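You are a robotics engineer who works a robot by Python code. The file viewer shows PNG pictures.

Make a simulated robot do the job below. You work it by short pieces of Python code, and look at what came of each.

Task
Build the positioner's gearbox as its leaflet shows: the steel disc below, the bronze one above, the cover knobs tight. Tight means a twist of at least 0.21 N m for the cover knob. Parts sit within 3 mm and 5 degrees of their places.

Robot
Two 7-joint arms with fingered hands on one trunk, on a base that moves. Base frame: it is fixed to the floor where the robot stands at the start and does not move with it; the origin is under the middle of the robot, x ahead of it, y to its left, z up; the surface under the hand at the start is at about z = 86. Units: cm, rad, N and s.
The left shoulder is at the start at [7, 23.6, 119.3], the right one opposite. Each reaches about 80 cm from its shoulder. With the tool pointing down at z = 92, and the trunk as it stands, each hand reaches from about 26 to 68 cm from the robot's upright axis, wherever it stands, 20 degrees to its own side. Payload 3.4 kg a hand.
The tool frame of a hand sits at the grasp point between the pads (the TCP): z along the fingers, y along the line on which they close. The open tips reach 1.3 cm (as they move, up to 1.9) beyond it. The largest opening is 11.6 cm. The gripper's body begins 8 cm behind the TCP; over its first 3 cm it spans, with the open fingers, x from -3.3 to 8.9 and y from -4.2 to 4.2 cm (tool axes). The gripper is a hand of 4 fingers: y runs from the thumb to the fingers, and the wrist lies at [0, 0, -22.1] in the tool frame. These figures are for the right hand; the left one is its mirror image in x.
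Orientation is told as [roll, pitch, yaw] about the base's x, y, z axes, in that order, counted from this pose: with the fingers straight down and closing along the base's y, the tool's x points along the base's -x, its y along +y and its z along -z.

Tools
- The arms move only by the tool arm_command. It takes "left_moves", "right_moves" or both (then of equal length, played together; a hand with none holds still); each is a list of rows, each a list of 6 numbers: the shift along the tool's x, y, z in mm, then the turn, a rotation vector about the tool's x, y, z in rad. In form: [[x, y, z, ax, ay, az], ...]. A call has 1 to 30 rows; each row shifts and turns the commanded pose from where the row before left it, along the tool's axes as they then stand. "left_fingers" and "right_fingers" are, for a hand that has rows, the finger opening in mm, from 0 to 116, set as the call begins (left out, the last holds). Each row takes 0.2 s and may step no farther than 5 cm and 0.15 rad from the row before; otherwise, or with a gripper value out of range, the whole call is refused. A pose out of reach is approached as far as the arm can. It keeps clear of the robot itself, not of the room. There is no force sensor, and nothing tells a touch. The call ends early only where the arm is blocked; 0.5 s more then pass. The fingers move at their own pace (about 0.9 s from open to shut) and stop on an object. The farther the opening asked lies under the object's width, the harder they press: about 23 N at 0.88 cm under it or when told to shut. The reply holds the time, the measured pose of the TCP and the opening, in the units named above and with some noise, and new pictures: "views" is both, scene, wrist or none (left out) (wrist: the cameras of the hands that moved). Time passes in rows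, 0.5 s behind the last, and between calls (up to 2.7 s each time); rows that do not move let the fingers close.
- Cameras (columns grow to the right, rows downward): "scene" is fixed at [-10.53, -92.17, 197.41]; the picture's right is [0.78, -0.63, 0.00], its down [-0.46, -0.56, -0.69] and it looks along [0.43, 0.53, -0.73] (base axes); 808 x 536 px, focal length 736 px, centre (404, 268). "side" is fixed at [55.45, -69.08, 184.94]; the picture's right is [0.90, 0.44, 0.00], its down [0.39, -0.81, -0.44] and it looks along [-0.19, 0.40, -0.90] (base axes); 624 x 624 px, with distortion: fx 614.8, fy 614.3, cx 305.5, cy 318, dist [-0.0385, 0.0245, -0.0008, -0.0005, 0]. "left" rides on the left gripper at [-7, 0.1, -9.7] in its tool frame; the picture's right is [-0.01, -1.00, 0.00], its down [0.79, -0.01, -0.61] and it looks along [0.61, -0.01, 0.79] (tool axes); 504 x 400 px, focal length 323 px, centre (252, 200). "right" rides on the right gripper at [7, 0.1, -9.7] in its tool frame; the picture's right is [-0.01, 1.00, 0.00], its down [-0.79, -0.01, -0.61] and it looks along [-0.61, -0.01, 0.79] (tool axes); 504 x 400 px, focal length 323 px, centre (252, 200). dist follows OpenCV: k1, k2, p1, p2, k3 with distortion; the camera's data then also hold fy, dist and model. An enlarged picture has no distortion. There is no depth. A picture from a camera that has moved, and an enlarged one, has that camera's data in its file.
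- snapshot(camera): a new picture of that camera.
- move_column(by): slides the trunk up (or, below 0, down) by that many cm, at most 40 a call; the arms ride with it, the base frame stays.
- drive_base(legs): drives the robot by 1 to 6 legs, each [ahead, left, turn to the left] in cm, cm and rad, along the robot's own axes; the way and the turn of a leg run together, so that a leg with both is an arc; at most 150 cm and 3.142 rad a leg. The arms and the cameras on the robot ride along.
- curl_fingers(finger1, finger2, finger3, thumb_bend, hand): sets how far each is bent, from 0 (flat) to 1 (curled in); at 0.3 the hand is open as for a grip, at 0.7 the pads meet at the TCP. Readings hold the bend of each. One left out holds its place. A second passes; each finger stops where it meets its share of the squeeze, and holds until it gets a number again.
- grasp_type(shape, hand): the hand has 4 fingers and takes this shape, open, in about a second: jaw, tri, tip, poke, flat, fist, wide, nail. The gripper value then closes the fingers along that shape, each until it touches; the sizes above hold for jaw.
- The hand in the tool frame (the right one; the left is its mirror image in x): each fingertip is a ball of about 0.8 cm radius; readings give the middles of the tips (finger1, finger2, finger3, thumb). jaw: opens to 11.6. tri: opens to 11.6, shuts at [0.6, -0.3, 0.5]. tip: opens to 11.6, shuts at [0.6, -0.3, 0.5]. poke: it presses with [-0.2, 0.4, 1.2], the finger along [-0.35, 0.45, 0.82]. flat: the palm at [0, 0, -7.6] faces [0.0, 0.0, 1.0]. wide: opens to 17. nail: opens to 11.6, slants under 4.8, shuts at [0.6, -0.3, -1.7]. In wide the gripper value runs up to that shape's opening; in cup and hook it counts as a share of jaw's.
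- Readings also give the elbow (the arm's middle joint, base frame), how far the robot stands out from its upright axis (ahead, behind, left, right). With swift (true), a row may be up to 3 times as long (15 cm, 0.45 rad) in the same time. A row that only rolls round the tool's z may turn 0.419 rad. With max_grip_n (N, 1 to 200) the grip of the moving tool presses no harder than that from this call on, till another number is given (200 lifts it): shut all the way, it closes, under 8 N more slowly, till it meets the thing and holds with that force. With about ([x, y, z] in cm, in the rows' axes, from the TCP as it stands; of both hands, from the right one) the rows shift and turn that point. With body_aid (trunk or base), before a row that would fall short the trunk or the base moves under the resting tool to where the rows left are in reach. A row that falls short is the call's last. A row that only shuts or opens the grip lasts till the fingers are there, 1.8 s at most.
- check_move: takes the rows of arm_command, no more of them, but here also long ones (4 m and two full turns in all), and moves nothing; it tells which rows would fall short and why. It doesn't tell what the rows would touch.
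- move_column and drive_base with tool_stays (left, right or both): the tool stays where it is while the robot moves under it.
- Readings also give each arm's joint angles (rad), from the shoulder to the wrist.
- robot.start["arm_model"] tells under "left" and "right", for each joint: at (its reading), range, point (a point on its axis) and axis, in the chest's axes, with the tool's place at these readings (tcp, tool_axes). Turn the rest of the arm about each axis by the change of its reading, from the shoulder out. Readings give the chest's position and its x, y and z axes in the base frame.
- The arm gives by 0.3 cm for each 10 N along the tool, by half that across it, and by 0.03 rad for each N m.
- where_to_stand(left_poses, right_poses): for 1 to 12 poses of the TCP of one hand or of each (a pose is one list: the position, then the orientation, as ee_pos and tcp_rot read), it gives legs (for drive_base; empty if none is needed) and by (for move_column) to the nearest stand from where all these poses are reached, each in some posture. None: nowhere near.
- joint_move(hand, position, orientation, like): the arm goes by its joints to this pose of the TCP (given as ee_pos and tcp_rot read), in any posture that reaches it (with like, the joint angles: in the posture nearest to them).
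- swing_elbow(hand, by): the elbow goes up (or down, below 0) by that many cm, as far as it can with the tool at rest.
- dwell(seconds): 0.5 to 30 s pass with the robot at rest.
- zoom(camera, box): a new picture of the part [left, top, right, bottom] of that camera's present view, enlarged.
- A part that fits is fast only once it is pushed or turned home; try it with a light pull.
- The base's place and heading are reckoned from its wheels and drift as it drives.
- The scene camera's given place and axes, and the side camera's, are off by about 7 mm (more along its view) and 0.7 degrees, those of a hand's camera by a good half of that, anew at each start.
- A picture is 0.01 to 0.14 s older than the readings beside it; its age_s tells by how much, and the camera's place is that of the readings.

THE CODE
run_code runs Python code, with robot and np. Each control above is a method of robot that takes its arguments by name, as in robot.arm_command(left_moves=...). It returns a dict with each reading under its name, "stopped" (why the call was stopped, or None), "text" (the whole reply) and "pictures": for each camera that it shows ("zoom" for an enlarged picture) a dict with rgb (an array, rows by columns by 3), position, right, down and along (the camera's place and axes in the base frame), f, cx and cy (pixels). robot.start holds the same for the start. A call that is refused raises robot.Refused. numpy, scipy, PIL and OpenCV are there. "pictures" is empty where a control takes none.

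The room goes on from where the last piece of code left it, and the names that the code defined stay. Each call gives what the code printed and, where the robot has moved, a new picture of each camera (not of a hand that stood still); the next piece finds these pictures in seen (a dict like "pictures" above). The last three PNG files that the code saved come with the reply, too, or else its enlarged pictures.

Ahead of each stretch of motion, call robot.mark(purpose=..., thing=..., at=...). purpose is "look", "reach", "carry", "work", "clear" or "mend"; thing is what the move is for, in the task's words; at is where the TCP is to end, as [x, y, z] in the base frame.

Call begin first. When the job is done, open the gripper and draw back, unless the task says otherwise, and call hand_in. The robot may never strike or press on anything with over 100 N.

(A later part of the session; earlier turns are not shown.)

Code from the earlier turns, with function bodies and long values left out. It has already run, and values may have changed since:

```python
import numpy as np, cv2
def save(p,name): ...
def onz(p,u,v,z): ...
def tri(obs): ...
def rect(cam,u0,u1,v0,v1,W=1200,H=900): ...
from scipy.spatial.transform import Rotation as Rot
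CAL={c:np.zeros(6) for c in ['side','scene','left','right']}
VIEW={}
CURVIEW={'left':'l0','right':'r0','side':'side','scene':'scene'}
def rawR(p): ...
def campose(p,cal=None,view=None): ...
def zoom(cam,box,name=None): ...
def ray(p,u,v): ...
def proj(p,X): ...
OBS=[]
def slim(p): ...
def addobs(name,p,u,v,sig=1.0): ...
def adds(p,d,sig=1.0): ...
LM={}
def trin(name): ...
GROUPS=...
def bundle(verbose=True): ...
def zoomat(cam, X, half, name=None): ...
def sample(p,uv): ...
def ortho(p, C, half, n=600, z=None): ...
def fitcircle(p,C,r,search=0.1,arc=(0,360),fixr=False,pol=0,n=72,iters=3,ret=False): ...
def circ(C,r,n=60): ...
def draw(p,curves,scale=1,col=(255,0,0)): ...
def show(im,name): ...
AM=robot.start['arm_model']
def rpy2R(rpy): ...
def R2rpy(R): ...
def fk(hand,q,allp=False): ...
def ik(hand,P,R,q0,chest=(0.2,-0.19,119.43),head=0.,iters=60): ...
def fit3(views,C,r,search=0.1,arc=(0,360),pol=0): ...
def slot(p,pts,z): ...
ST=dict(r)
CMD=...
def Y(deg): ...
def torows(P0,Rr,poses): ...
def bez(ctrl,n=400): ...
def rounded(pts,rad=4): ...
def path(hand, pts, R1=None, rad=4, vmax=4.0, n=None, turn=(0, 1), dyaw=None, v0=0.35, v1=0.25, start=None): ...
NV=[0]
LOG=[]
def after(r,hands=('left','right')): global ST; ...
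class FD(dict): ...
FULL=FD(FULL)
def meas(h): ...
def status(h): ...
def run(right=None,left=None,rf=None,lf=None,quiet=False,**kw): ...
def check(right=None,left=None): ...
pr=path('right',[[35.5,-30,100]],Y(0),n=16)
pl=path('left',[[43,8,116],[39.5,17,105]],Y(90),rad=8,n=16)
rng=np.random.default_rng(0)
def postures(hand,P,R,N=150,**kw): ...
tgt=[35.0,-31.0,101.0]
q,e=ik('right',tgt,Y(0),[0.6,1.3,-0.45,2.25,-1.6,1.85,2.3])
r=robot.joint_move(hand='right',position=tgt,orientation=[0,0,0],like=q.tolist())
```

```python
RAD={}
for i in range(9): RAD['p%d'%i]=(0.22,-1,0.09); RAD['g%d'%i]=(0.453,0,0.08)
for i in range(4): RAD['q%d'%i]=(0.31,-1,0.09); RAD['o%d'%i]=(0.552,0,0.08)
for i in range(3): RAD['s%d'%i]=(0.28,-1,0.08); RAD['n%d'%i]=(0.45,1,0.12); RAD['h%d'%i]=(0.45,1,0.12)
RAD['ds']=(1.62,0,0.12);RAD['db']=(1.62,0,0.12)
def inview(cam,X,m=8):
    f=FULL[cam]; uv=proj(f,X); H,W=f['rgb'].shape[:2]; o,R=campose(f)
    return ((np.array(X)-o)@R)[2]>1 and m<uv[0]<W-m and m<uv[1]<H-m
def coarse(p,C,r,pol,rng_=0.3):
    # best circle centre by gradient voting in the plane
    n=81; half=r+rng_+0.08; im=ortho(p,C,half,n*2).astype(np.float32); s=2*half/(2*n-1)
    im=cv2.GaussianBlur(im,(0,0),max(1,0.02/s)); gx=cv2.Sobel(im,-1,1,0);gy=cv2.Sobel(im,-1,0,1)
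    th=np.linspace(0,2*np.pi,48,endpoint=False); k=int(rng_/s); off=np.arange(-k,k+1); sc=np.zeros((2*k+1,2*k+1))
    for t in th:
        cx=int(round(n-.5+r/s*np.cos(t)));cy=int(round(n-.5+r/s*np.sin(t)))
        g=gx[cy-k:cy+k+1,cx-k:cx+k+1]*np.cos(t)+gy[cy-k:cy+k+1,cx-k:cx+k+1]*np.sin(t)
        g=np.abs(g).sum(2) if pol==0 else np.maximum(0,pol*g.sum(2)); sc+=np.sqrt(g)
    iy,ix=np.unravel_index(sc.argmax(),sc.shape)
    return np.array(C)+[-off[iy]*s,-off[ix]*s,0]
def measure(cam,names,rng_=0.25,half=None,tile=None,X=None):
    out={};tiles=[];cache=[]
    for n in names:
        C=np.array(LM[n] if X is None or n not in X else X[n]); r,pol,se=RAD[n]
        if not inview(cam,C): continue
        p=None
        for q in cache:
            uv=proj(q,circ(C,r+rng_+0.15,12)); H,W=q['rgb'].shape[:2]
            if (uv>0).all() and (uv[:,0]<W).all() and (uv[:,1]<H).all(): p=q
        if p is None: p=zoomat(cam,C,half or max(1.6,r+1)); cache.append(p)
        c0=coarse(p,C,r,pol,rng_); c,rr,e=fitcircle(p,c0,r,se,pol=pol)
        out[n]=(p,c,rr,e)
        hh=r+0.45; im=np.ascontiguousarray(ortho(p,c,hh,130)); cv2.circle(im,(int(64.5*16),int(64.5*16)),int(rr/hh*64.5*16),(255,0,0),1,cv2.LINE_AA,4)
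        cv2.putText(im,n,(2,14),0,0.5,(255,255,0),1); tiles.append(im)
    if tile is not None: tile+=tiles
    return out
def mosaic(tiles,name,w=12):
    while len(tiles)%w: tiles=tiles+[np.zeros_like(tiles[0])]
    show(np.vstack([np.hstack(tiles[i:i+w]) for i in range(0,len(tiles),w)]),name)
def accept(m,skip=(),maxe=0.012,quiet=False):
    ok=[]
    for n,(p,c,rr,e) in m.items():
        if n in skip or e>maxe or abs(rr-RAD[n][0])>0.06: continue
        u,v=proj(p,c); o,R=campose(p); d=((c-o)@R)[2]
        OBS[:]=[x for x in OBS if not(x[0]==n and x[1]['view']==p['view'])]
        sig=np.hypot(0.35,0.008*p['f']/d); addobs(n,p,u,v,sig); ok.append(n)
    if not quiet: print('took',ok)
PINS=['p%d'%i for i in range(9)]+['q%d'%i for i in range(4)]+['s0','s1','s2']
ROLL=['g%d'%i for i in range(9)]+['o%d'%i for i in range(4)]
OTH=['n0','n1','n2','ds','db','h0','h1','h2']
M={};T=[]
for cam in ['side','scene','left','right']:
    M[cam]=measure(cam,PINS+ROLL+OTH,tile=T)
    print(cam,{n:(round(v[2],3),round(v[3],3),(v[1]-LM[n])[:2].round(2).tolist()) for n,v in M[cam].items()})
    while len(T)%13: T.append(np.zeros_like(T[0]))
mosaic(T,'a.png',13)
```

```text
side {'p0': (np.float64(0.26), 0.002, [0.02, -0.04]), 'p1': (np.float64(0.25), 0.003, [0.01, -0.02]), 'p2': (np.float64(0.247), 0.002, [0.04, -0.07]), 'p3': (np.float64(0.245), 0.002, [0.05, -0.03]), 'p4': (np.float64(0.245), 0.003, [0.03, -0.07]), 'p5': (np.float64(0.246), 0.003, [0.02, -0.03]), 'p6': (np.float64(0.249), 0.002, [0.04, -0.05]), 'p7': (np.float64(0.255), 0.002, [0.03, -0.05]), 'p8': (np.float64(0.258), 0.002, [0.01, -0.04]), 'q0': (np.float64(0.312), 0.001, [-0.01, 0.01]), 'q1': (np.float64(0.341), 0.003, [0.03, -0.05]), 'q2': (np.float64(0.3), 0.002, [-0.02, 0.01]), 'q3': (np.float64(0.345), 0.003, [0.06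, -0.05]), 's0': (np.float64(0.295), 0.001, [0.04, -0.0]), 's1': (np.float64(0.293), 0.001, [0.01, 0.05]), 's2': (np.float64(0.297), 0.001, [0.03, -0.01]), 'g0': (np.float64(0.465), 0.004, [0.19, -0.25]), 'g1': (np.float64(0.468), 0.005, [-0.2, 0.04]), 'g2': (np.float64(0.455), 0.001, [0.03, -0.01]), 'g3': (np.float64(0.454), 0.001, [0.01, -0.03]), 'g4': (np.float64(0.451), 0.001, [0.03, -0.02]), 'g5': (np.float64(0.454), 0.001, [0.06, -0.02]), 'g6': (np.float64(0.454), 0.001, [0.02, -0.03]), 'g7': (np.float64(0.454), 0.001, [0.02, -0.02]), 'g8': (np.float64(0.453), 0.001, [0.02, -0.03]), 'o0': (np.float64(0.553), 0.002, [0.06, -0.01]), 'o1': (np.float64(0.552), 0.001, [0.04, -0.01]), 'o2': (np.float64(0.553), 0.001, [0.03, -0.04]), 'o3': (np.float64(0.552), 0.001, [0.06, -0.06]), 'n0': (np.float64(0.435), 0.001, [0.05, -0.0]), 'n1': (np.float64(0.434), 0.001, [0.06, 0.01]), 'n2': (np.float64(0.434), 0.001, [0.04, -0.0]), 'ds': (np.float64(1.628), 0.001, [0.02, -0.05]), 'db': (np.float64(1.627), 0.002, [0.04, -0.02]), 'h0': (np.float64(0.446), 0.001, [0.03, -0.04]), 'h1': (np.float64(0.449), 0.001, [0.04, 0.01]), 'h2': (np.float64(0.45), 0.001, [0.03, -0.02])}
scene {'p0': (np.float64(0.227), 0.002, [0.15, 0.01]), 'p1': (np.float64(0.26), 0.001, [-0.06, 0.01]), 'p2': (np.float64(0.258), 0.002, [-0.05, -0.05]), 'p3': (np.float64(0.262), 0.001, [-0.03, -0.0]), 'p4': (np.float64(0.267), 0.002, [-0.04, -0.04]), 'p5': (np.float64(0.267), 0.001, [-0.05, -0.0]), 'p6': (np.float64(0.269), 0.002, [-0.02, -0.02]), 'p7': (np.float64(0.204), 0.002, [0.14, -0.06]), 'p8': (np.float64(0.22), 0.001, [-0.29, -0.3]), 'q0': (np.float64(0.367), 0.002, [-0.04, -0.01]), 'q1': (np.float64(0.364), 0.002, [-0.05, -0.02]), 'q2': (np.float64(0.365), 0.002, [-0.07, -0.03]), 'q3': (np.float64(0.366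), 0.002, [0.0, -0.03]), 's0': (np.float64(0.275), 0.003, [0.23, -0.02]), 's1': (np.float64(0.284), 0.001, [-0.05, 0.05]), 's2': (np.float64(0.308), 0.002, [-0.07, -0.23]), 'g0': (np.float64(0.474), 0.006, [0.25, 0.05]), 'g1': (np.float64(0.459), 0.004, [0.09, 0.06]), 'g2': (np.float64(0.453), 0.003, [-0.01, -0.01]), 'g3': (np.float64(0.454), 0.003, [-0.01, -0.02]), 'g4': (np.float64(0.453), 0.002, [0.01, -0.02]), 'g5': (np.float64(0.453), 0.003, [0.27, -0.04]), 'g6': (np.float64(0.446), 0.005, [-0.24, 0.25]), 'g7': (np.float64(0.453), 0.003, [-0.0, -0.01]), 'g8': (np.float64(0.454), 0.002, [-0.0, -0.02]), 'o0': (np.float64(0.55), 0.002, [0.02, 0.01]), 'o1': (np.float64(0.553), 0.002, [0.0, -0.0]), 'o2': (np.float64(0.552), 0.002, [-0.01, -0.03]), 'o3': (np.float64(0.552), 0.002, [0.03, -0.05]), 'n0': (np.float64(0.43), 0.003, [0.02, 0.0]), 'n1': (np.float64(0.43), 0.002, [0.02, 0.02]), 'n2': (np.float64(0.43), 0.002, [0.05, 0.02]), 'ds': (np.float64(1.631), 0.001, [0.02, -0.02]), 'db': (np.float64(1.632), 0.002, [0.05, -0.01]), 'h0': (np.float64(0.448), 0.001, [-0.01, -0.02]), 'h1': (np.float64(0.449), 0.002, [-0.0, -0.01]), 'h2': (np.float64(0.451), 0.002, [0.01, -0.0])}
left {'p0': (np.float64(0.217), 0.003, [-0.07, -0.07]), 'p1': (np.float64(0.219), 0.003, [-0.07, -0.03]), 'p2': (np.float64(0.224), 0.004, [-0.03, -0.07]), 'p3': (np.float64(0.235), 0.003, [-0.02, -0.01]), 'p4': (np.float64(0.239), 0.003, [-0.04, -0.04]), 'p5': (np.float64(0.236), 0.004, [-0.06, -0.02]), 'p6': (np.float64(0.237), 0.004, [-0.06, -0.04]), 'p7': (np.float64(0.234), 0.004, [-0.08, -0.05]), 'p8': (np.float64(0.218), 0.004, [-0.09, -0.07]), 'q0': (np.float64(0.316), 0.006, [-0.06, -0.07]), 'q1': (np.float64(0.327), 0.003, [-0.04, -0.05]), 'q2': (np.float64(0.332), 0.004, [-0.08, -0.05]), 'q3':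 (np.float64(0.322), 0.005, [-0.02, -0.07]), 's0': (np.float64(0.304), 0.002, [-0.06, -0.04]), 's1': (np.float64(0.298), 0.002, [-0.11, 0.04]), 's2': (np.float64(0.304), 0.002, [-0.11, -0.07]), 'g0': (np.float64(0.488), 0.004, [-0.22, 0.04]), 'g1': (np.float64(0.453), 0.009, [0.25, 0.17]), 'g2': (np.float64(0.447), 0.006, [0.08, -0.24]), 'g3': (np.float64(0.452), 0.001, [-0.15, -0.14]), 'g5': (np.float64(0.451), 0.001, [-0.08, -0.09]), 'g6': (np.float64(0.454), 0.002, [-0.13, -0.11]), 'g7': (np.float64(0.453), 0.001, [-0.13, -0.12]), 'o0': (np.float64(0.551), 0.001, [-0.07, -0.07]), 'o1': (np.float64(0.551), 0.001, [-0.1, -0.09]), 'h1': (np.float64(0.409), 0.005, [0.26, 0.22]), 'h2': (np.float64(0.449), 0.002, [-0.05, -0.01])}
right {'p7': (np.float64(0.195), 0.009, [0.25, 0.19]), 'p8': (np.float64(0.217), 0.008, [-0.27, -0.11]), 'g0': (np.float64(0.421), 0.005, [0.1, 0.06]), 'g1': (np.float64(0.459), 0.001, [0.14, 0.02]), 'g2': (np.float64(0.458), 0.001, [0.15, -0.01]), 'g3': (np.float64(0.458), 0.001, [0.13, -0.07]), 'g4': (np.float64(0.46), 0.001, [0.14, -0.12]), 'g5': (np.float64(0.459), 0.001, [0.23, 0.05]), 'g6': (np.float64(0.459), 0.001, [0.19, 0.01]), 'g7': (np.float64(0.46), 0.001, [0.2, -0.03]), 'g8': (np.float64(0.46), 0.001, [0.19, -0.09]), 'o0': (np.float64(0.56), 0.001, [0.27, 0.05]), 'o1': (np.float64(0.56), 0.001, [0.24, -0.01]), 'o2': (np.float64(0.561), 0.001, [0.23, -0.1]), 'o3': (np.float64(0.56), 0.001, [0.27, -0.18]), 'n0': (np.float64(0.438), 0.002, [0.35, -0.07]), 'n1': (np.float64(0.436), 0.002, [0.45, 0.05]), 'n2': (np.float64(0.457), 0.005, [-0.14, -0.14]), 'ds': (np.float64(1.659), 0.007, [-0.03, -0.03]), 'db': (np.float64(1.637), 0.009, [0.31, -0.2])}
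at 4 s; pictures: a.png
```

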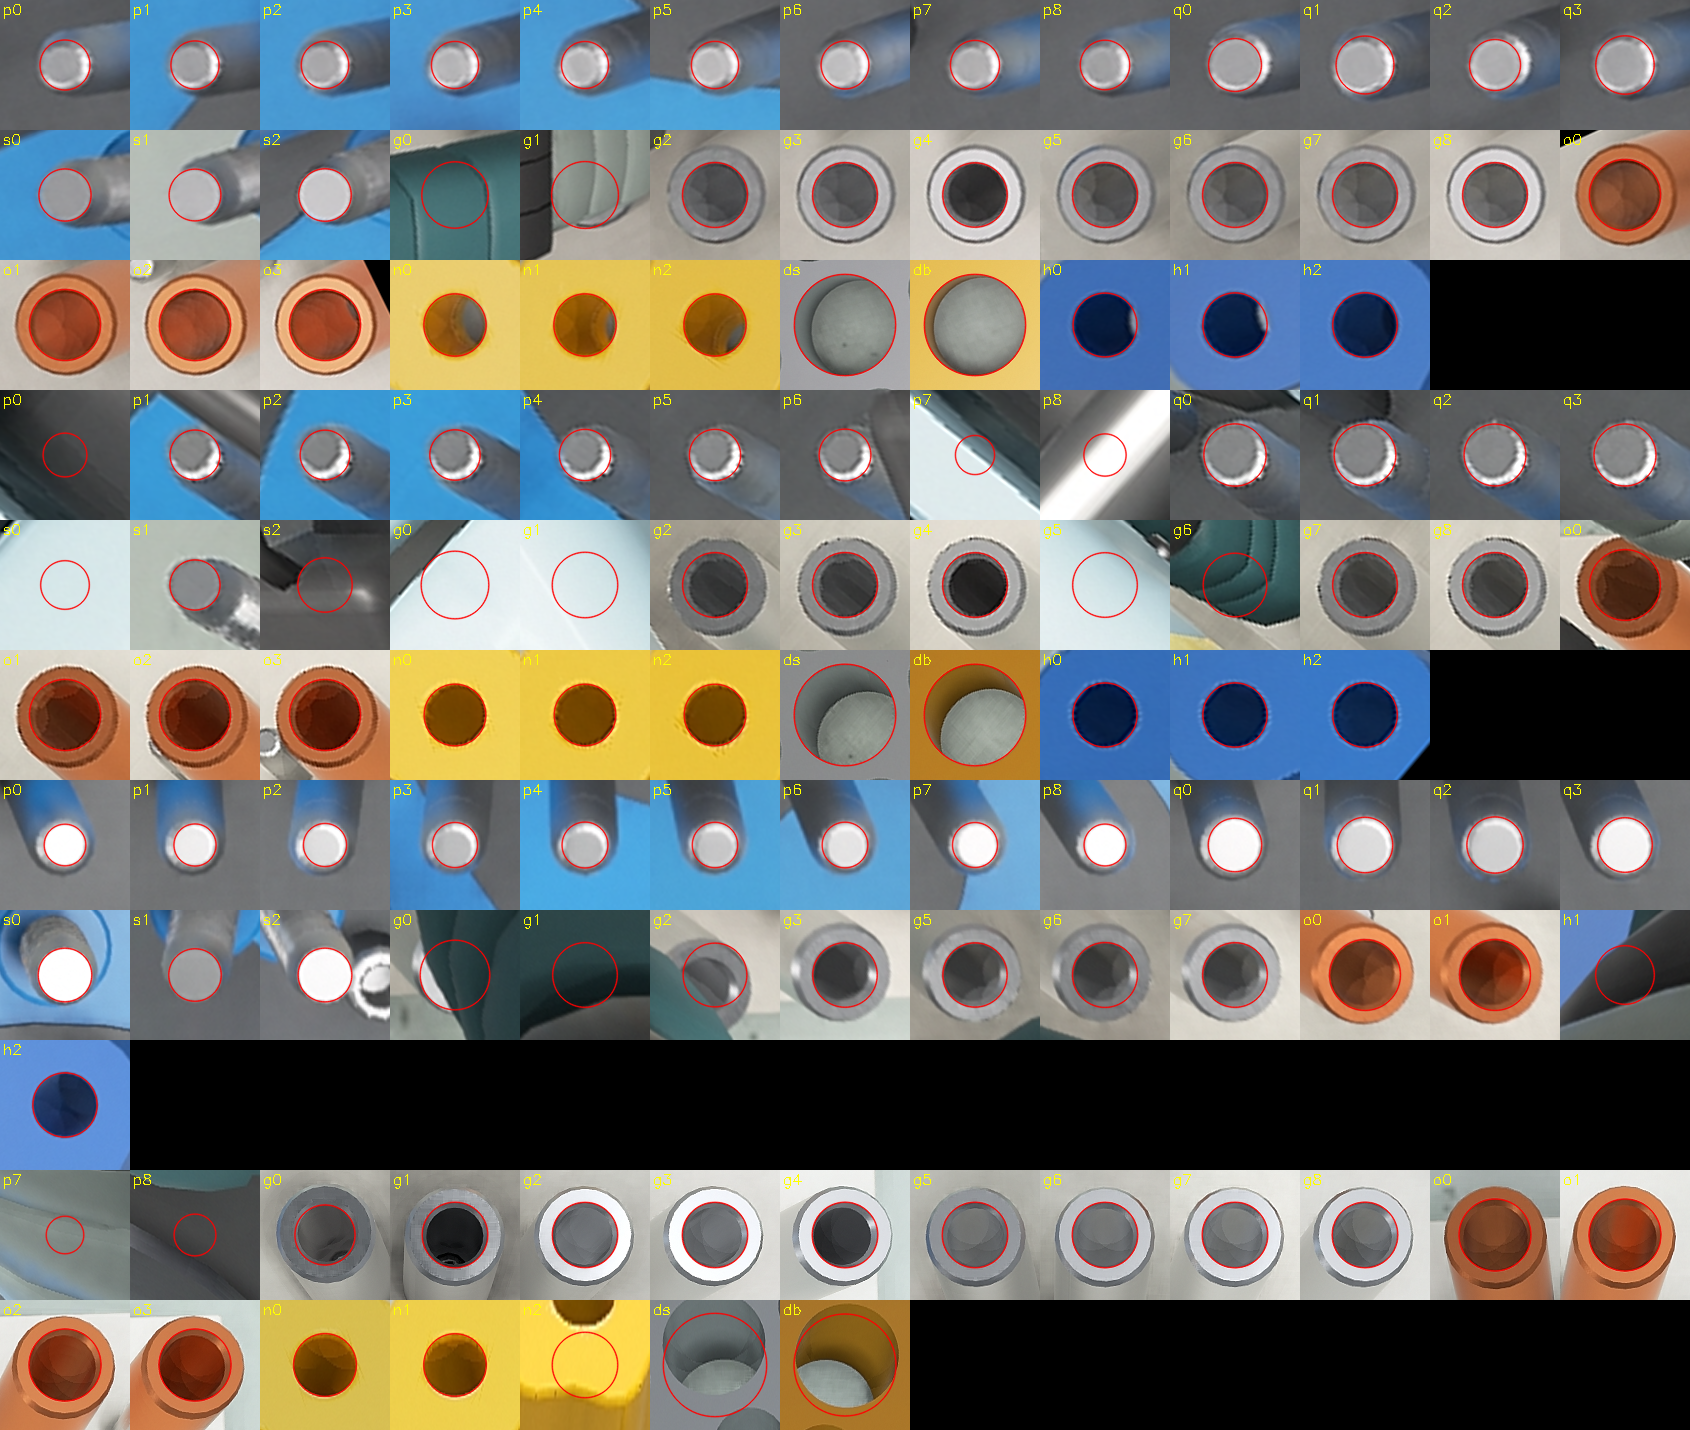

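```python
def accept(m,skip=(),maxe=0.0045,quiet=False):
    ok=[]
    for n,(p,c,rr,e) in m.items():
        if n in skip or e>maxe or abs(rr-RAD[n][0])>0.07: continue
        o,R=campose(p); d=((c-o)@R)[2]; s=0.008
        if n[0] in 'pq' and len(n)==2:
            r0=0.21 if n[0]=='p' else 0.305; h=(o-c)*[1,1,0]; c=c-h/np.linalg.norm(h)*max(0,rr-r0)*1.1; s=0.025
        u,v=proj(p,c)
        OBS[:]=[x for x in OBS if not(x[0]==n and x[1]['view']==p['view'])]
        sig=np.hypot(0.35,s*p['f']/d); addobs(n,p,u,v,sig); ok.append(n)
    if not quiet: print('took',ok)
accept(M['side'],skip=['g0','g1'])
accept(M['scene'],skip=['p0','p7','p8','s0','s2','g0','g1','g5','g6'])
accept(M['left'],skip=['g0','g1','g2','h1'])
accept(M['right'],skip=['p7','p8','g0','n2','ds','db'])
RAD['fl']=(7.0,0,0.15); LM['fl']=np.array([40.289,-8.544,88.23])
for cam in ['side','left']:
    p=zoomat(cam,LM['fl'],8); c,rr,e=fitcircle(p,LM['fl'],7.0,0.2,n=200); print(cam,c,rr,e); accept({'fl':(p,c,rr,e)},maxe=0.02)
bundle()
print(VIEW)
for n in sorted(LM): print(n,LM[n].round(2),end='; ')
for yaw in [0,45,90,135,180]:
    ps=[(np.array([35.5,-30,96.]),Y(yaw/2)),(np.array([35.5,-30,90.]),Y(yaw)),(np.array([40,-8.5,96.]),Y(yaw)),(np.array([36,-2,91.]),Y(yaw)),(np.array([46,-4,91.]),Y(yaw)),(np.array([33,-43,95.]),Y(yaw)),(np.array([33,-43,90.]),Y(yaw)),(np.array([35,-5,96.]),Y(yaw))]
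    print(yaw,check(ps).split('\n')[0])
```

```text
took ['p0', 'p1', 'p2', 'p3', 'p4', 'p5', 'p6', 'p7', 'p8', 'q0', 'q1', 'q2', 'q3', 's0', 's1', 's2', 'g2', 'g3', 'g4', 'g5', 'g6', 'g7', 'g8', 'o0', 'o1', 'o2', 'o3', 'n0', 'n1', 'n2', 'ds', 'db', 'h0', 'h1', 'h2']
took ['p1', 'p2', 'p3', 'p4', 'p5', 'p6', 'q0', 'q1', 'q2', 'q3', 's1', 'g2', 'g3', 'g4', 'g7', 'g8', 'o0', 'o1', 'o2', 'o3', 'n0', 'n1', 'n2', 'ds', 'db', 'h0', 'h1', 'h2']
took ['p0', 'p1', 'p2', 'p3', 'p4', 'p5', 'p6', 'p7', 'p8', 'q1', 'q2', 's0', 's1', 's2', 'g3', 'g5', 'g6', 'g7', 'o0', 'o1', 'h2']
took ['g1', 'g2', 'g3', 'g4', 'g5', 'g6', 'g7', 'g8', 'o0', 'o1', 'o2', 'o3', 'n0', 'n1']
side [40.3108 -8.545  88.23  ] 6.983967972052392 0.005826143211691432
took ['fl']
left [40.2255 -8.5373 88.23  ] 6.983374140719789 0.004965672194516169
took ['fl']
rms 0.40251299258444306
side [-0.1437 -0.1679  0.6355 -0.0054  0.008   0.0003] sd [0.231  0.1961 0.2701 0.0012 0.0018 0.0022]
scene [ 0.1204  0.417   1.0718 -0.0132 -0.0016  0.0124] sd [0.2553 0.2094 0.3126 0.001  0.0017 0.0019]
left [ 0.1948 -0.0375 -0.7825  0.0013  0.0039 -0.0008] sd [0.1764 0.1997 0.2077 0.0022 0.0019 0.0021]
right [ 0.1802 -0.1724 -0.1556 -0.0035  0.001   0.0019] sd [0.1691 0.1906 0.2035 0.0014 0.0016 0.0021]
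  worst p7 scene [-1.7794 -0.3268]
  worst o3 r0 [-0.4199  1.4806]
  worst q2 l0 [-0.2421  1.4199]
  worst s1 l0 [-1.3823  0.8277]
  worst p7 l0 [ 1.2832 -0.2143]
lm sd [0.1963 0.1747 0.2243]
{'l0': array([ 0.0014,  0.0079, -0.0101, -0.0006,  0.0005,  0.0005]), 'r0': array([ 0.0034,  0.0189, -0.0002, -0.002 , -0.0002,  0.0007]), 'l1': array([-0.0001, -0.0081,  0.0081,  0.0007, -0.0003, -0.0005]), 'r1': array([-0.0022, -0.02  , -0.0002,  0.0019,  0.0002, -0.0006])}
db [ 62.42 -44.86  87.59]; ds [ 70.36 -24.47  87.59]; fl [40.38 -8.53 88.53]; g0 [ 32.98 -27.95  90.26]; g1 [ 33.08 -31.72  90.26]; g2 [ 33.18 -35.49  90.25]; g3 [ 33.28 -39.25  90.25]; g4 [ 33.38 -43.02  90.25]; g5 [ 37.43 -27.84  90.25]; g6 [ 37.53 -31.6   90.25]; g7 [ 37.63 -35.37  90.25]; g8 [ 37.73 -39.13  90.25]; h0 [45.19 27.52 90.27]; h1 [30.82 24.14 90.27]; h2 [40.92 13.39 90.27]; k0 [ 31.34 -26.33  87.34]; k1 [ 43.92 -44.42  87.34]; m0 [ 33.08 -18.48  87.66]; m1 [ 49.74 -17.8   87.66]; m2 [49.25  1.15 87.66]; m3 [31.03  0.68 87.66]; n0 [ 49.85 -38.46  88.2 ]; n1 [ 57.13 -27.71  88.2 ]; n2 [ 75.77 -35.74  88.2 ]; o0 [ 41.77 -28.44  90.26]; o1 [ 41.07 -34.36  90.26]; o2 [ 41.52 -38.68  90.26]; o3 [ 41.65 -42.8   90.26]; p0 [46.47 -9.43 91.55]; p1 [45.62 -5.33 91.55]; p2 [42.32 -2.72 91.55]; p3 [38.13 -2.83 91.55]; p4 [34.98 -5.61 91.55]; p5 [34.36 -9.76 91.55]; p6 [ 36.57 -13.33  91.55]; p7 [ 40.55 -14.66  91.55]; p8 [ 44.47 -13.11  91.55]; q0 [43.74 -8.43 91.56]; q1 [40.3  -5.18 91.56]; q2 [37.02 -8.62 91.56]; q3 [ 40.46 -11.9   91.56]; ring [ 76.83 -43.91  86.9 ]; s0 [48.9  -8.29 93.22]; s1 [35.92 -1.27 93.22]; s2 [ 36.32 -16.02  93.22]; 0 every row is in reach
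45 every row is in reach
90 every row is in reach
135 every row is in reach
180 every row is in reach
at 4 s; pictures: scene, side, 158_zoom.png, 159_zoom.png
```

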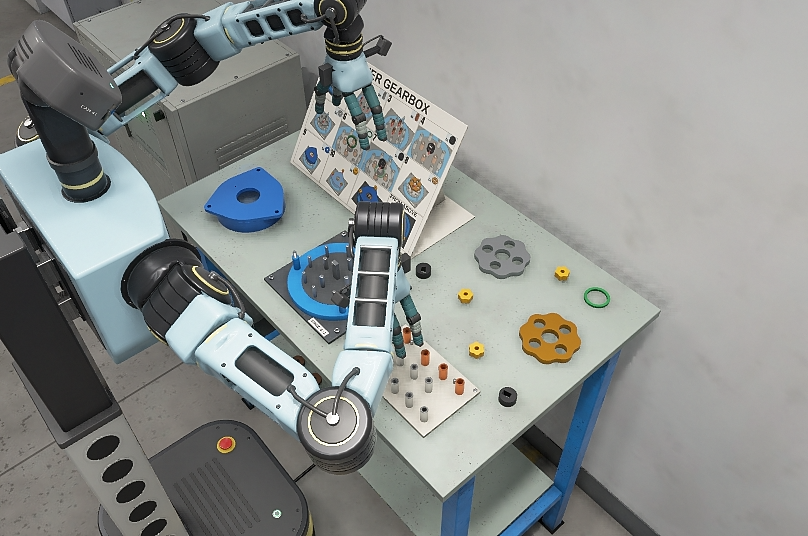

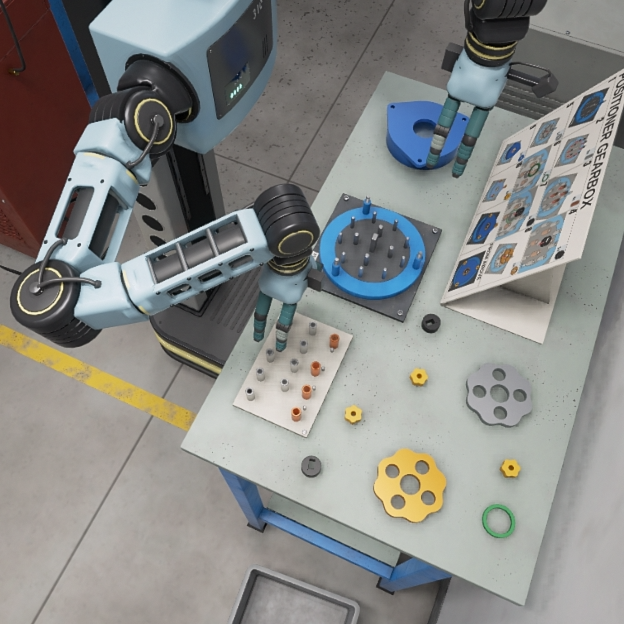

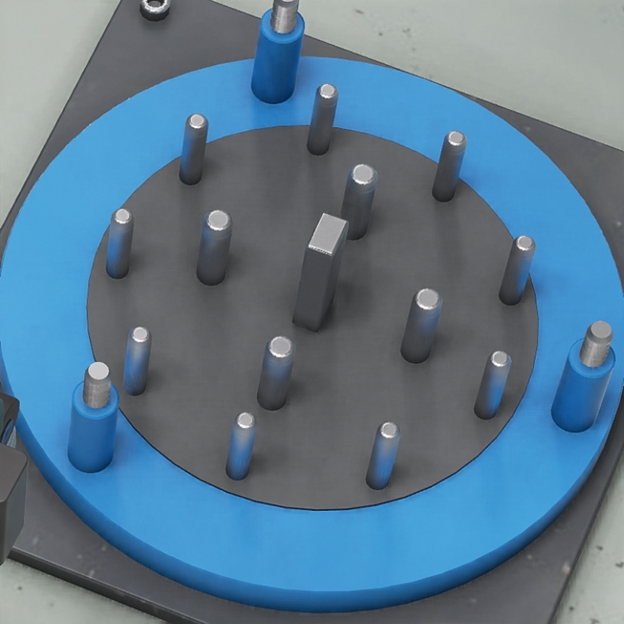

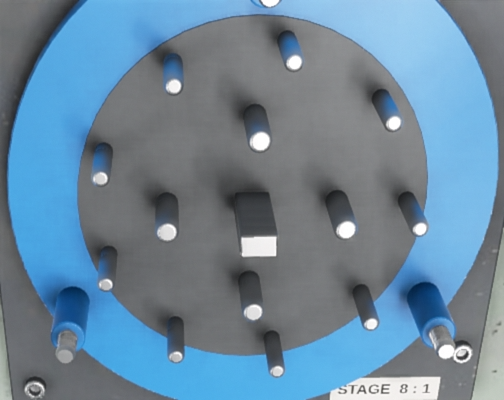

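```python
pr=path('right',[[33.0,-26.1,95.5]],Y(90),n=14); pl=path('left',[[43,8,116],[40,17,105]],Y(90),rad=8,n=14)
print(check(pr,pl).split('\n')[0])
robot.mark(purpose='reach',thing='grey roller',at=[33.0,-26.1,90])
r=run(pr,pl,rf=24); print(r['right_bend'],r['right_elbow'],r['left_elbow'])
```

```text
every row is in reach
right t 6.9 pos [ 32.98 -26.13  95.49] rpy [0.005, 0.001, 1.571] err [-0.02 -0.03 -0.01] [-0.001  0.005  0.   ] w 2.32 stop None
   tips [[1.89, 1.95, 0.51], [-1.91, 2.0, 0.56], [-1.89, -2.01, 0.51], [1.86, -2.06, 0.49]] q [0.543, 1.274, -0.56, 2.41, -1.737, 1.761, 0.981] chest [0.3, -0.12, 119.25]
left t 6.9 pos [ 39.9   17.08 104.8 ] rpy [-0.003, 0.004, 1.577] err [-0.1   0.08 -0.2 ] [-0.004 -0.003  0.006] w 11.6 stop None
   tips [[-1.89, 6.61, 0.47], [1.81, 6.52, 0.55], [1.91, -6.64, 0.52], [-1.85, -6.55, 0.53]] q [2.019, 0.915, -1.805, 2.089, -1.278, 1.541, 1.145] chest [0.3, -0.12, 119.25]
[0.62, 0.62, 0.62, 0.62] [14.22, -49.3, 112.53] [24.47, 43.69, 126.69]
at 7 s; pictures: scene, right, left, side
```

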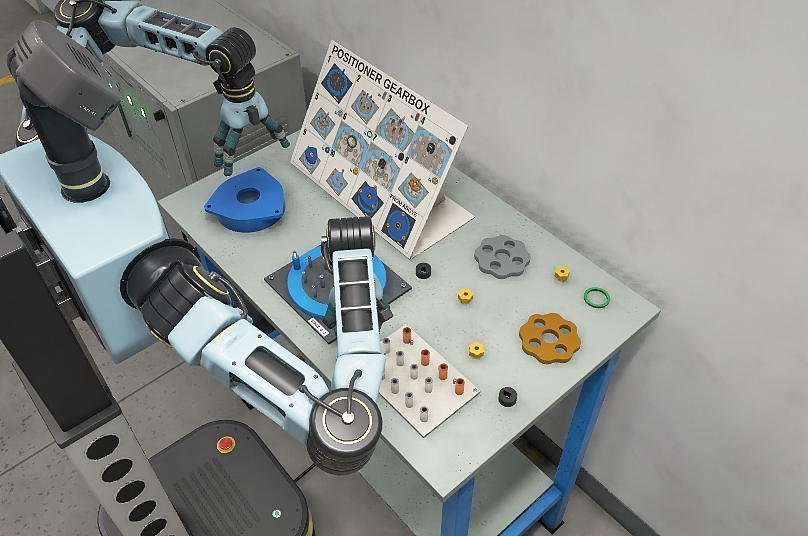

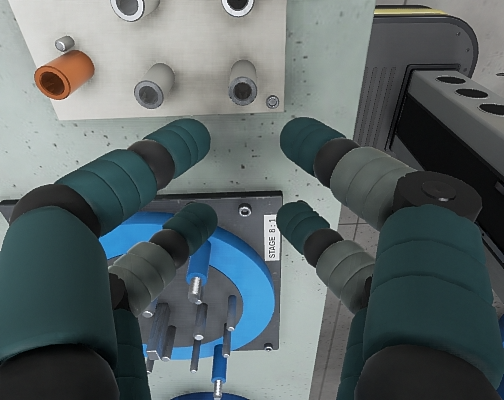

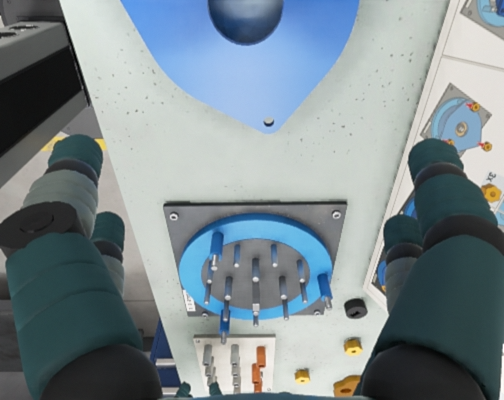

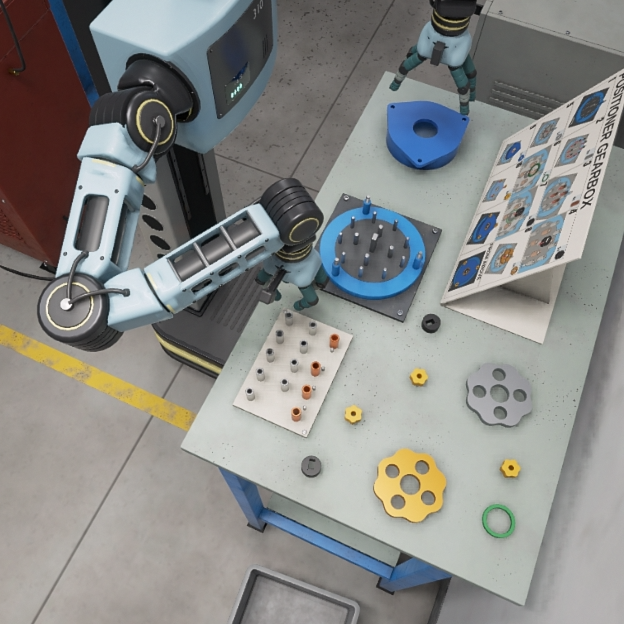

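```python
def sphere_outline(p,C,r):
    o,R=campose(p); d=C-o; L=np.linalg.norm(d); d/=L; a=np.cross(d,[0.3,0.5,0.8]);a/=np.linalg.norm(a);b=np.cross(d,a)
    th=np.linspace(0,2*np.pi,50); return C-d*r*r/L+r*np.sqrt(1-r*r/L/L)*(np.outer(np.cos(th),a)+np.outer(np.sin(th),b))
def tipsW(h):
    P,R=meas(h); return P+np.array(ST[h+'_fingertips'])@R.T
pz=zoom('right',[150,100,345,260])
ps=zoomat('side',meas('right')[0],3)
show(np.hstack([draw(pz,[sphere_outline(pz,c,0.8) for c in tipsW('right')],2),cv2.resize(draw(ps,[sphere_outline(ps,c,0.8) for c in tipsW('right')],2),(800,800))]),'a.png')
T=[]
for cam in ['left','right','side']:
    M[cam]=measure(cam,PINS+ROLL+OTH,tile=T,rng_=0.4)
    print(cam,{n:(round(float(v[2]),3),round(v[3],3),(v[1]-LM[n])[:2].round(2).tolist()) for n,v in M[cam].items()} if cam!='side' else '')
    while len(T)%13: T.append(np.zeros_like(T[0]))
mosaic(T,'b.png',13)
```

```text
left {'p0': (0.23, 0.007, [0.07, 0.39]), 'p1': (0.217, 0.005, [0.25, -0.3]), 'p2': (0.206, 0.008, [0.16, 0.38]), 'p3': (0.186, 0.009, [0.22, 0.4]), 'p4': (0.201, 0.007, [-0.2, -0.34]), 'p5': (0.228, 0.006, [-0.11, 0.28]), 'p6': (0.221, 0.007, [-0.17, -0.15]), 'p7': (0.216, 0.005, [0.38, -0.14]), 'p8': (0.216, 0.004, [0.11, 0.39]), 'q0': (0.313, 0.007, [0.37, 0.44]), 'q1': (0.325, 0.006, [-0.01, -0.23]), 'q2': (0.288, 0.004, [0.42, 0.2]), 'q3': (0.331, 0.008, [0.08, -0.22]), 's0': (0.265, 0.005, [0.42, -0.34]), 's1': (0.284, 0.007, [-0.11, 0.4]), 's2': (0.304, 0.004, [0.12, 0.39]), 'g0': (0.43, 0.003, [0.43, 0.25]), 'g1': (0.448, 0.002, [0.06, -0.46]), 'g2': (0.424, 0.002, [-0.02, -0.39]), 'g5': (0.447, 0.003, [0.44, 0.3]), 'g6': (0.421, 0.002, [0.44, 0.35]), 'g7': (0.412, 0.002, [0.42, 0.35]), 'o0': (0.57, 0.002, [-0.34, 0.38]), 'o1': (0.538, 0.002, [0.45, 0.38]), 'n0': (0.394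, 0.001, [0.58, 0.35]), 'n1': (0.399, 0.002, [0.59, 0.28]), 'n2': (0.446, 0.005, [-0.13, -0.39]), 'ds': (1.632, 0.005, [-0.17, -0.16]), 'h2': (0.467, 0.01, [0.3, -0.39])}
right {'p0': (0.209, 0.005, [-0.22, 0.07]), 'p1': (0.215, 0.008, [0.0, 0.09]), 'p2': (0.183, 0.003, [-0.03, 0.04]), 'p3': (0.25, 0.005, [0.08, -0.45]), 'p4': (0.257, 0.007, [0.15, -0.43]), 'p5': (0.256, 0.007, [0.15, -0.37]), 'p6': (0.237, 0.003, [0.08, -0.29]), 'p7': (0.237, 0.007, [0.31, -0.33]), 'p8': (0.222, 0.008, [-0.21, 0.2]), 'q0': (0.318, 0.004, [0.36, 0.28]), 'q1': (0.354, 0.005, [0.04, -0.43]), 'q2': (0.321, 0.007, [0.07, -0.33]), 'q3': (0.345, 0.007, [0.02, -0.33]), 's0': (0.301, 0.01, [-0.4, -0.12]), 's2': (0.245, 0.002, [-0.1, 0.01]), 'g0': (0.447, 0.002, [0.17, -0.03]), 'g5': (0.447, 0.001, [0.12, -0.03]), 'o0': (0.543, 0.001, [0.05, -0.02])}
side
at 7 s; pictures: a.png, b.png
```

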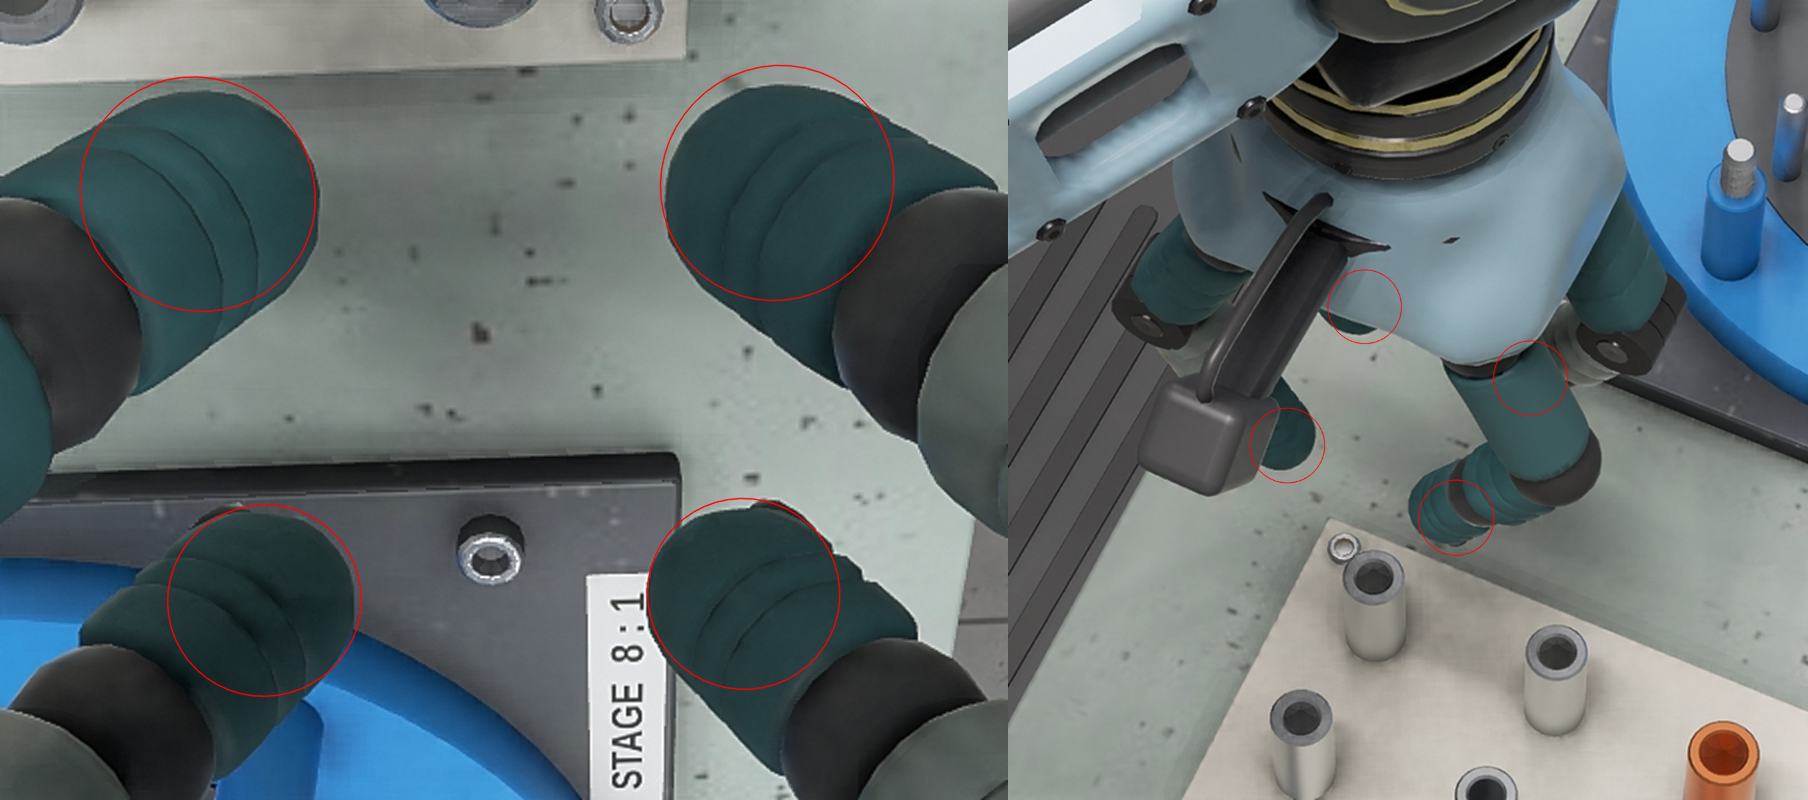

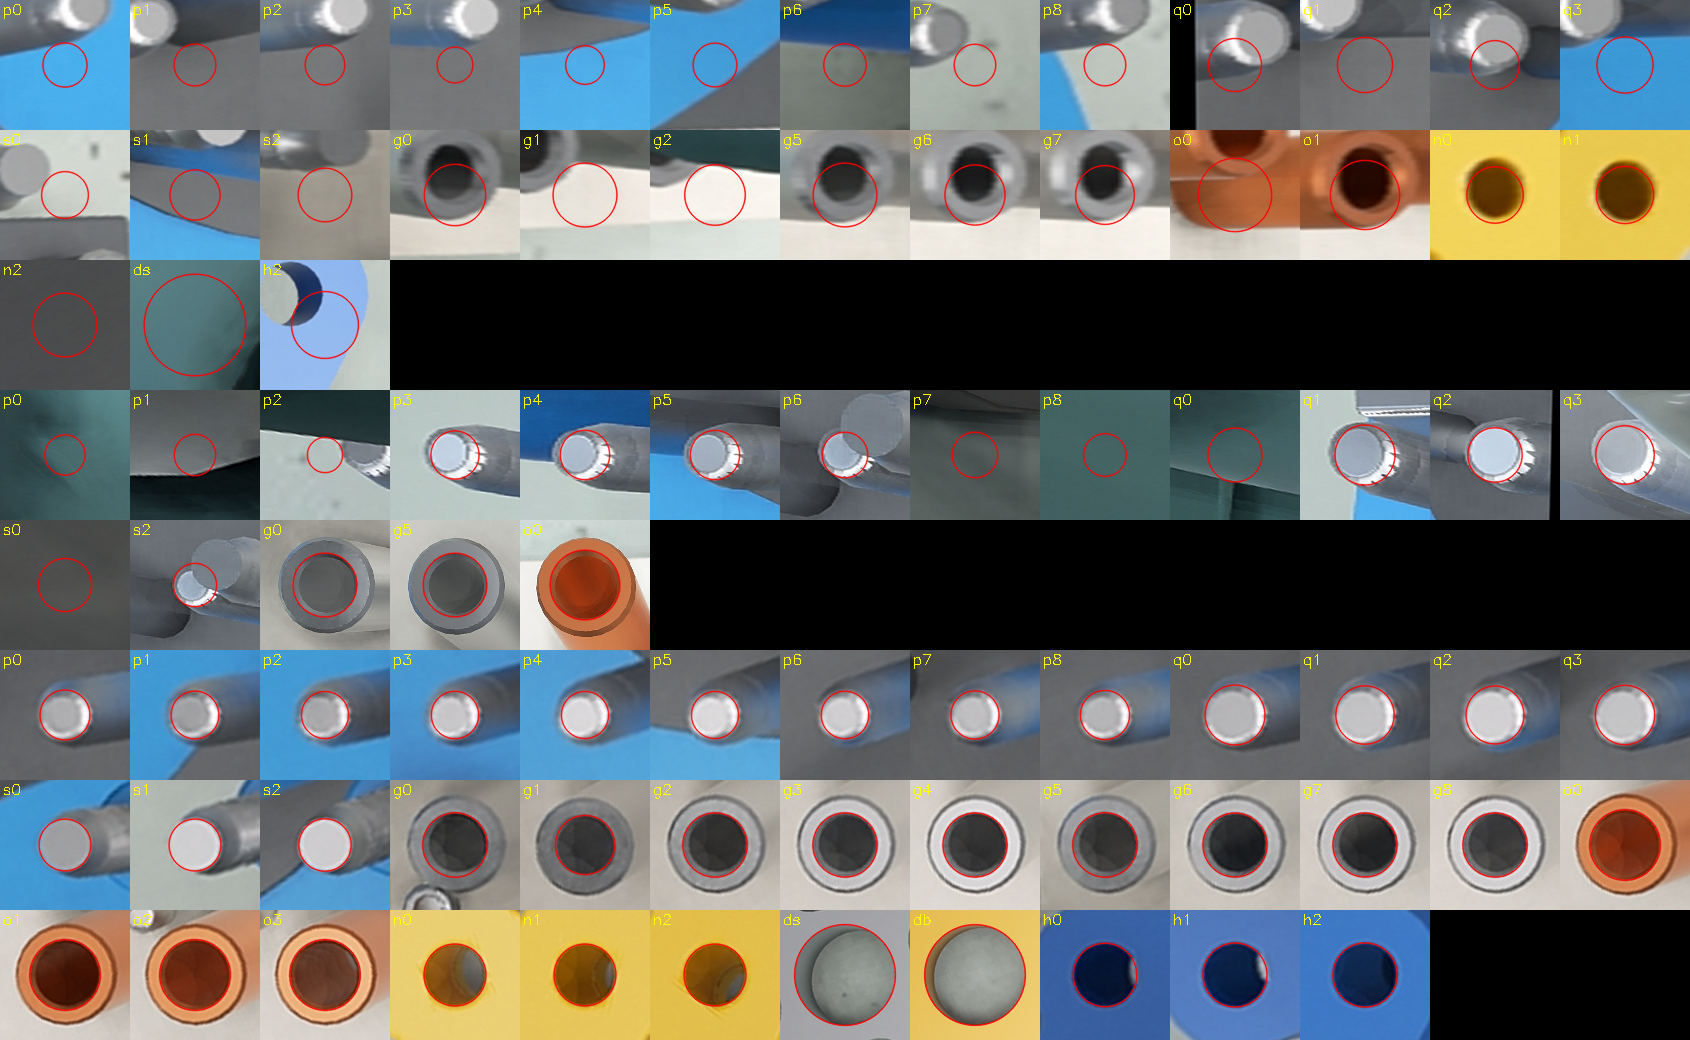

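```python
accept(M['side'])
accept(M['right'],skip=['p0','p1','p2','p7','p8','q0','s0','s2','p6'],maxe=0.008)
T=[]
X={n:LM[n]+[0.6,0.35,0] for n in LM}
M['left']=measure('left',PINS+ROLL+OTH,tile=T,rng_=0.35,X=X)
print({n:(round(float(v[2]),3),round(v[3],3),(v[1]-LM[n])[:2].round(2).tolist()) for n,v in M['left'].items()})
mosaic(T,'b.png',13)
```

```text
took ['p0', 'p1', 'p2', 'p3', 'p4', 'p5', 'p6', 'p7', 'p8', 'q0', 'q1', 'q2', 'q3', 's0', 's1', 's2', 'g0', 'g1', 'g2', 'g3', 'g4', 'g5', 'g6', 'g7', 'g8', 'o0', 'o1', 'o2', 'o3', 'n0', 'n1', 'n2', 'ds', 'db', 'h0', 'h1', 'h2']
took ['p3', 'p4', 'p5', 'q1', 'q2', 'q3', 'g0', 'g5', 'o0']
{'p0': (0.233, 0.005, [0.67, 0.21]), 'p1': (0.237, 0.005, [0.68, 0.19]), 'p2': (0.231, 0.005, [0.7, 0.19]), 'p3': (0.234, 0.006, [0.73, 0.2]), 'p4': (0.237, 0.005, [0.75, 0.21]), 'p5': (0.237, 0.005, [0.75, 0.23]), 'p6': (0.254, 0.005, [0.75, 0.23]), 'p7': (0.23, 0.006, [0.7, 0.24]), 'p8': (0.228, 0.005, [0.68, 0.23]), 'q0': (0.334, 0.005, [0.69, 0.2]), 'q1': (0.333, 0.005, [0.71, 0.22]), 'q2': (0.334, 0.004, [0.74, 0.23]), 'q3': (0.333, 0.005, [0.72, 0.25]), 's0': (0.255, 0.004, [0.69, 0.16]), 's1': (0.297, 0.001, [0.74, 0.11]), 's2': (0.243, 0.002, [0.87, 0.69]), 'g0': (0.44, 0.001, [0.73, 0.23]), 'g1': (0.441, 0.001, [0.74, 0.26]), 'g2': (0.458, 0.002, [0.54, 0.3]), 'g5': (0.442, 0.001, [0.72, 0.23]), 'g6': (0.437, 0.001, [0.73, 0.25]), 'g7': (0.44, 0.001, [0.73, 0.27]), 'o0': (0.54, 0.001, [0.72, 0.23]), 'o1': (0.535, 0.001, [0.71, 0.27]), 'n0': (0.411, 0.001, [0.67, 0.35]), 'n1': (0.414, 0.001, [0.65, 0.27]), 'n2': (0.449, 0.005, [0.64, 0.69]), 'ds': (1.621, 0.007, [0.66, 0.59]), 'h2': (0.448, 0.001, [0.73, 0.09])}
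at 7 s; pictures: b.png
```

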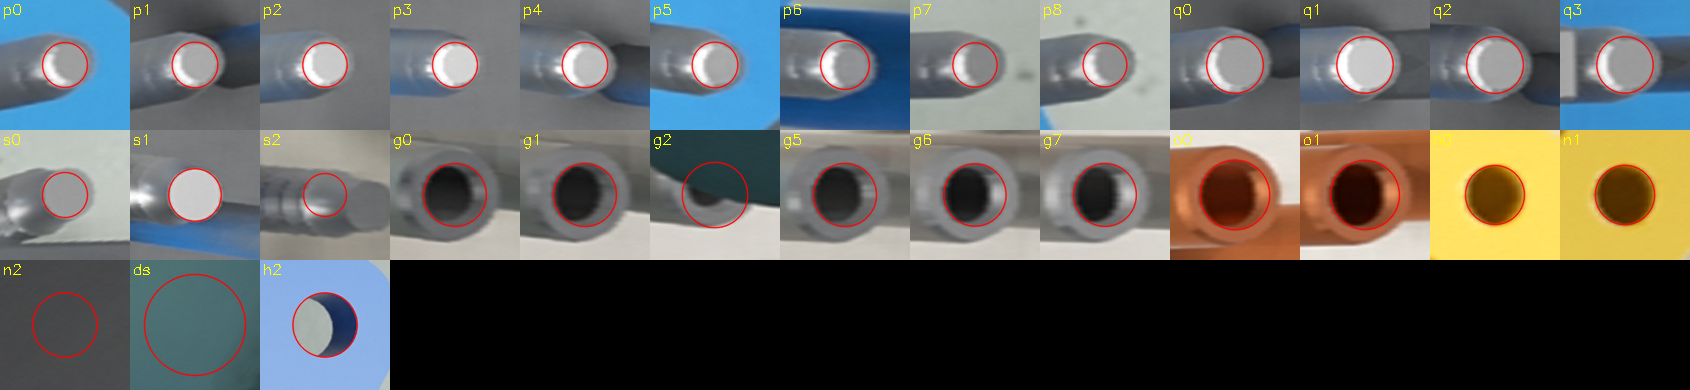

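```python
accept(M['left'],skip=['s2','g2','n2','ds','n0','n1','s0','g1','g6','g7','o1'],maxe=0.007)
VS={'right':np.array([.04,.04,.04,.002,.002,.002]),'left':np.array([.15,.15,.15,.003,.003,.003])}
LOOSE={}
def bundle(verbose=True):
    cnt={}
    for o in OBS: cnt.setdefault(o[0],set()).add(o[1]['view'])
    names=sorted(n for n in cnt if len(cnt[n])>1)
    obs=[o for o in OBS if o[0] in names]
    for n in names:
        if n not in LM: LM[n]=trin(n)
    cams=['side','scene','left','right']
    views=sorted({o[1]['view'] for o in obs if o[1]['cam'] in('left','right')})
    vs=np.array([LOOSE.get(v,VS['left' if v[0]=='l' else 'right']) for v in views])
    x0=np.r_[np.concatenate([CAL[c] for c in cams]),np.concatenate([VIEW.get(v,np.zeros(6)) for v in views]),np.concatenate([LM[n] for n in names])]
    nv=len(views)
    O=np.array([o[1]['position'] for o in obs],float);R=np.array([rawR(o[1]) for o in obs])
    ci=np.array([cams.index(o[1]['cam']) for o in obs]); vi=np.array([views.index(o[1]['view']) if o[1]['view'] in views else nv for o in obs]); li=np.array([names.index(o[0]) for o in obs])
    xy=np.array([[o[2],o[3]] for o in obs]); sg=np.array([o[4] for o in obs])
    pri=np.array([[.5,.5,.9,.009,.009,.009]]*2+[[.25,.25,.35,.005,.005,.005]]*2)
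    G=[[names.index(n) for n in g if n in names] for g in GROUPS]; G=[g for g in G if len(g)>1]
    def parts(x): return x[:24].reshape(4,6),x[24:24+6*nv].reshape(nv,6),x[24+6*nv:].reshape(-1,3)
    def rep(x):
        C,V,X=parts(x); V2=np.vstack([V,np.zeros(6)])
        Y=np.einsum('nij,ni->nj',R,X[li]-O)-C[ci,:3]
        Y=np.einsum('nij,ni->nj',Rot.from_rotvec(C[:,3:]).as_matrix()[ci],Y)-V2[vi,:3]
        Y=np.einsum('nij,ni->nj',Rot.from_rotvec(V2[:,3:]).as_matrix()[vi],Y)
        return (Y[:,:2]/Y[:,2:]-xy)/sg[:,None]
    def res(x):
        C,V,X=parts(x); r=rep(x).ravel(); r=r/np.sqrt(0.5*(np.sqrt(1+r*r/4)+1))
        return np.r_[r,(C/pri).ravel(),(V/vs).ravel(),np.concatenate([(X[g,2]-X[g,2].mean())/0.01 for g in G])]
    x=x0.copy()
    for it in range(12):
        r0=res(x); J=np.empty((len(r0),len(x)))
        for k in range(len(x)):
            xx=x.copy();xx[k]+=1e-6;J[:,k]=(res(xx)-r0)/1e-6
        H=J.T@J; dx=-np.linalg.solve(H,J.T@r0); a=1
        while (res(x+a*dx)**2).sum()>(r0**2).sum() and a>1e-3: a/=2
        x+=a*dx
        if np.abs(a*dx).max()<5e-4: break
    C,V,X=parts(x)
    for i,c in enumerate(cams): CAL[c]=C[i].copy()
    for i,v in enumerate(views): VIEW[v]=V[i].copy()
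    for i,n in enumerate(names): LM[n]=X[i].copy()
    r=rep(x); sd=np.sqrt(np.diag(np.linalg.inv(H)))
    if verbose:
        print('rms',np.sqrt((r**2).mean()),it)
        for i,c in enumerate(cams): print(c,C[i],'sd',sd[6*i:6*i+6])
        for k in np.argsort(-np.abs(r).max(1))[:3]: print('  worst',obs[k][0],obs[k][1]['view'],r[k])
        print('lm sd',sd[24+6*nv:].reshape(-1,3).mean(0))
bundle()
for v in VIEW: print(v,VIEW[v])
for n in ['fl','g0','g4','g5','o0','p0','s0','s1','s2','h2']: print(n,LM[n].round(2),end='; ')
show(np.hstack([draw(pz,[sphere_outline(pz,c,0.8) for c in tipsW('right')],2),cv2.resize(draw(ps,[sphere_outline(ps,c,0.8) for c in tipsW('right')],2),(800,800))]),'a.png')
pl_=zoom('left',[170,330,280,400]); show(draw(pl_,[sphere_outline(pl_,c,0.8) for c in tipsW('right')],2),'b.png')
```

```text
took ['p0', 'p1', 'p2', 'p3', 'p4', 'p5', 'p6', 'p7', 'p8', 'q0', 'q1', 'q2', 'q3', 's1', 'g0', 'g5', 'o0', 'h2']
rms 0.4070871251955384 11
side [ 0.0091 -0.1329  0.3631 -0.0055  0.0081  0.0021] sd [0.175  0.1453 0.255  0.0011 0.0016 0.0021]
scene [ 0.0605  0.3354  0.7461 -0.0137 -0.0008  0.0139] sd [0.1873 0.1789 0.2784 0.0009 0.0016 0.0018]
left [-0.1195 -0.2838 -0.8515  0.0009  0.0028  0.0005] sd [0.1148 0.1523 0.1839 0.002  0.0021 0.0023]
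right [ 0.292  -0.1378 -0.0587 -0.0022 -0.0001  0.003 ] sd [0.0485 0.1274 0.1616 0.0014 0.0019 0.0021]
  worst p7 scene [-1.9678 -0.1399]
  worst g1 side [-0.9241 -1.8882]
  worst p4 l0 [-0.0764 -1.4298]
lm sd [0.0699 0.0695 0.2126]
l0 [ 0.0716  0.0155 -0.068  -0.0002  0.0008  0.0009]
r0 [ 0.0112  0.0121 -0.0164 -0.002  -0.0002  0.0008]
l1 [ 0.0763 -0.0141 -0.0212  0.001   0.0001 -0.0002]
r1 [-0.0002 -0.0425  0.0662  0.0028  0.0013  0.    ]
l2 [-0.1906 -0.1037 -0.0672 -0.0005  0.0001 -0.0004]
r2 [-0.0035  0.0268 -0.0506 -0.0012 -0.0011 -0.0003]
fl [40.55 -8.3  88.25]; g0 [ 33.08 -27.81  89.99]; g4 [ 33.45 -42.95  90.  ]; g5 [ 37.55 -27.7   89.99]; o0 [ 41.91 -28.31  89.99]; p0 [46.66 -9.21 91.28]; s0 [49.11 -8.08 92.97]; s1 [36.08 -1.   92.97]; s2 [ 36.45 -15.82  92.97]; h2 [41.13 13.73 89.99];
at 7 s; pictures: a.png, b.png
```

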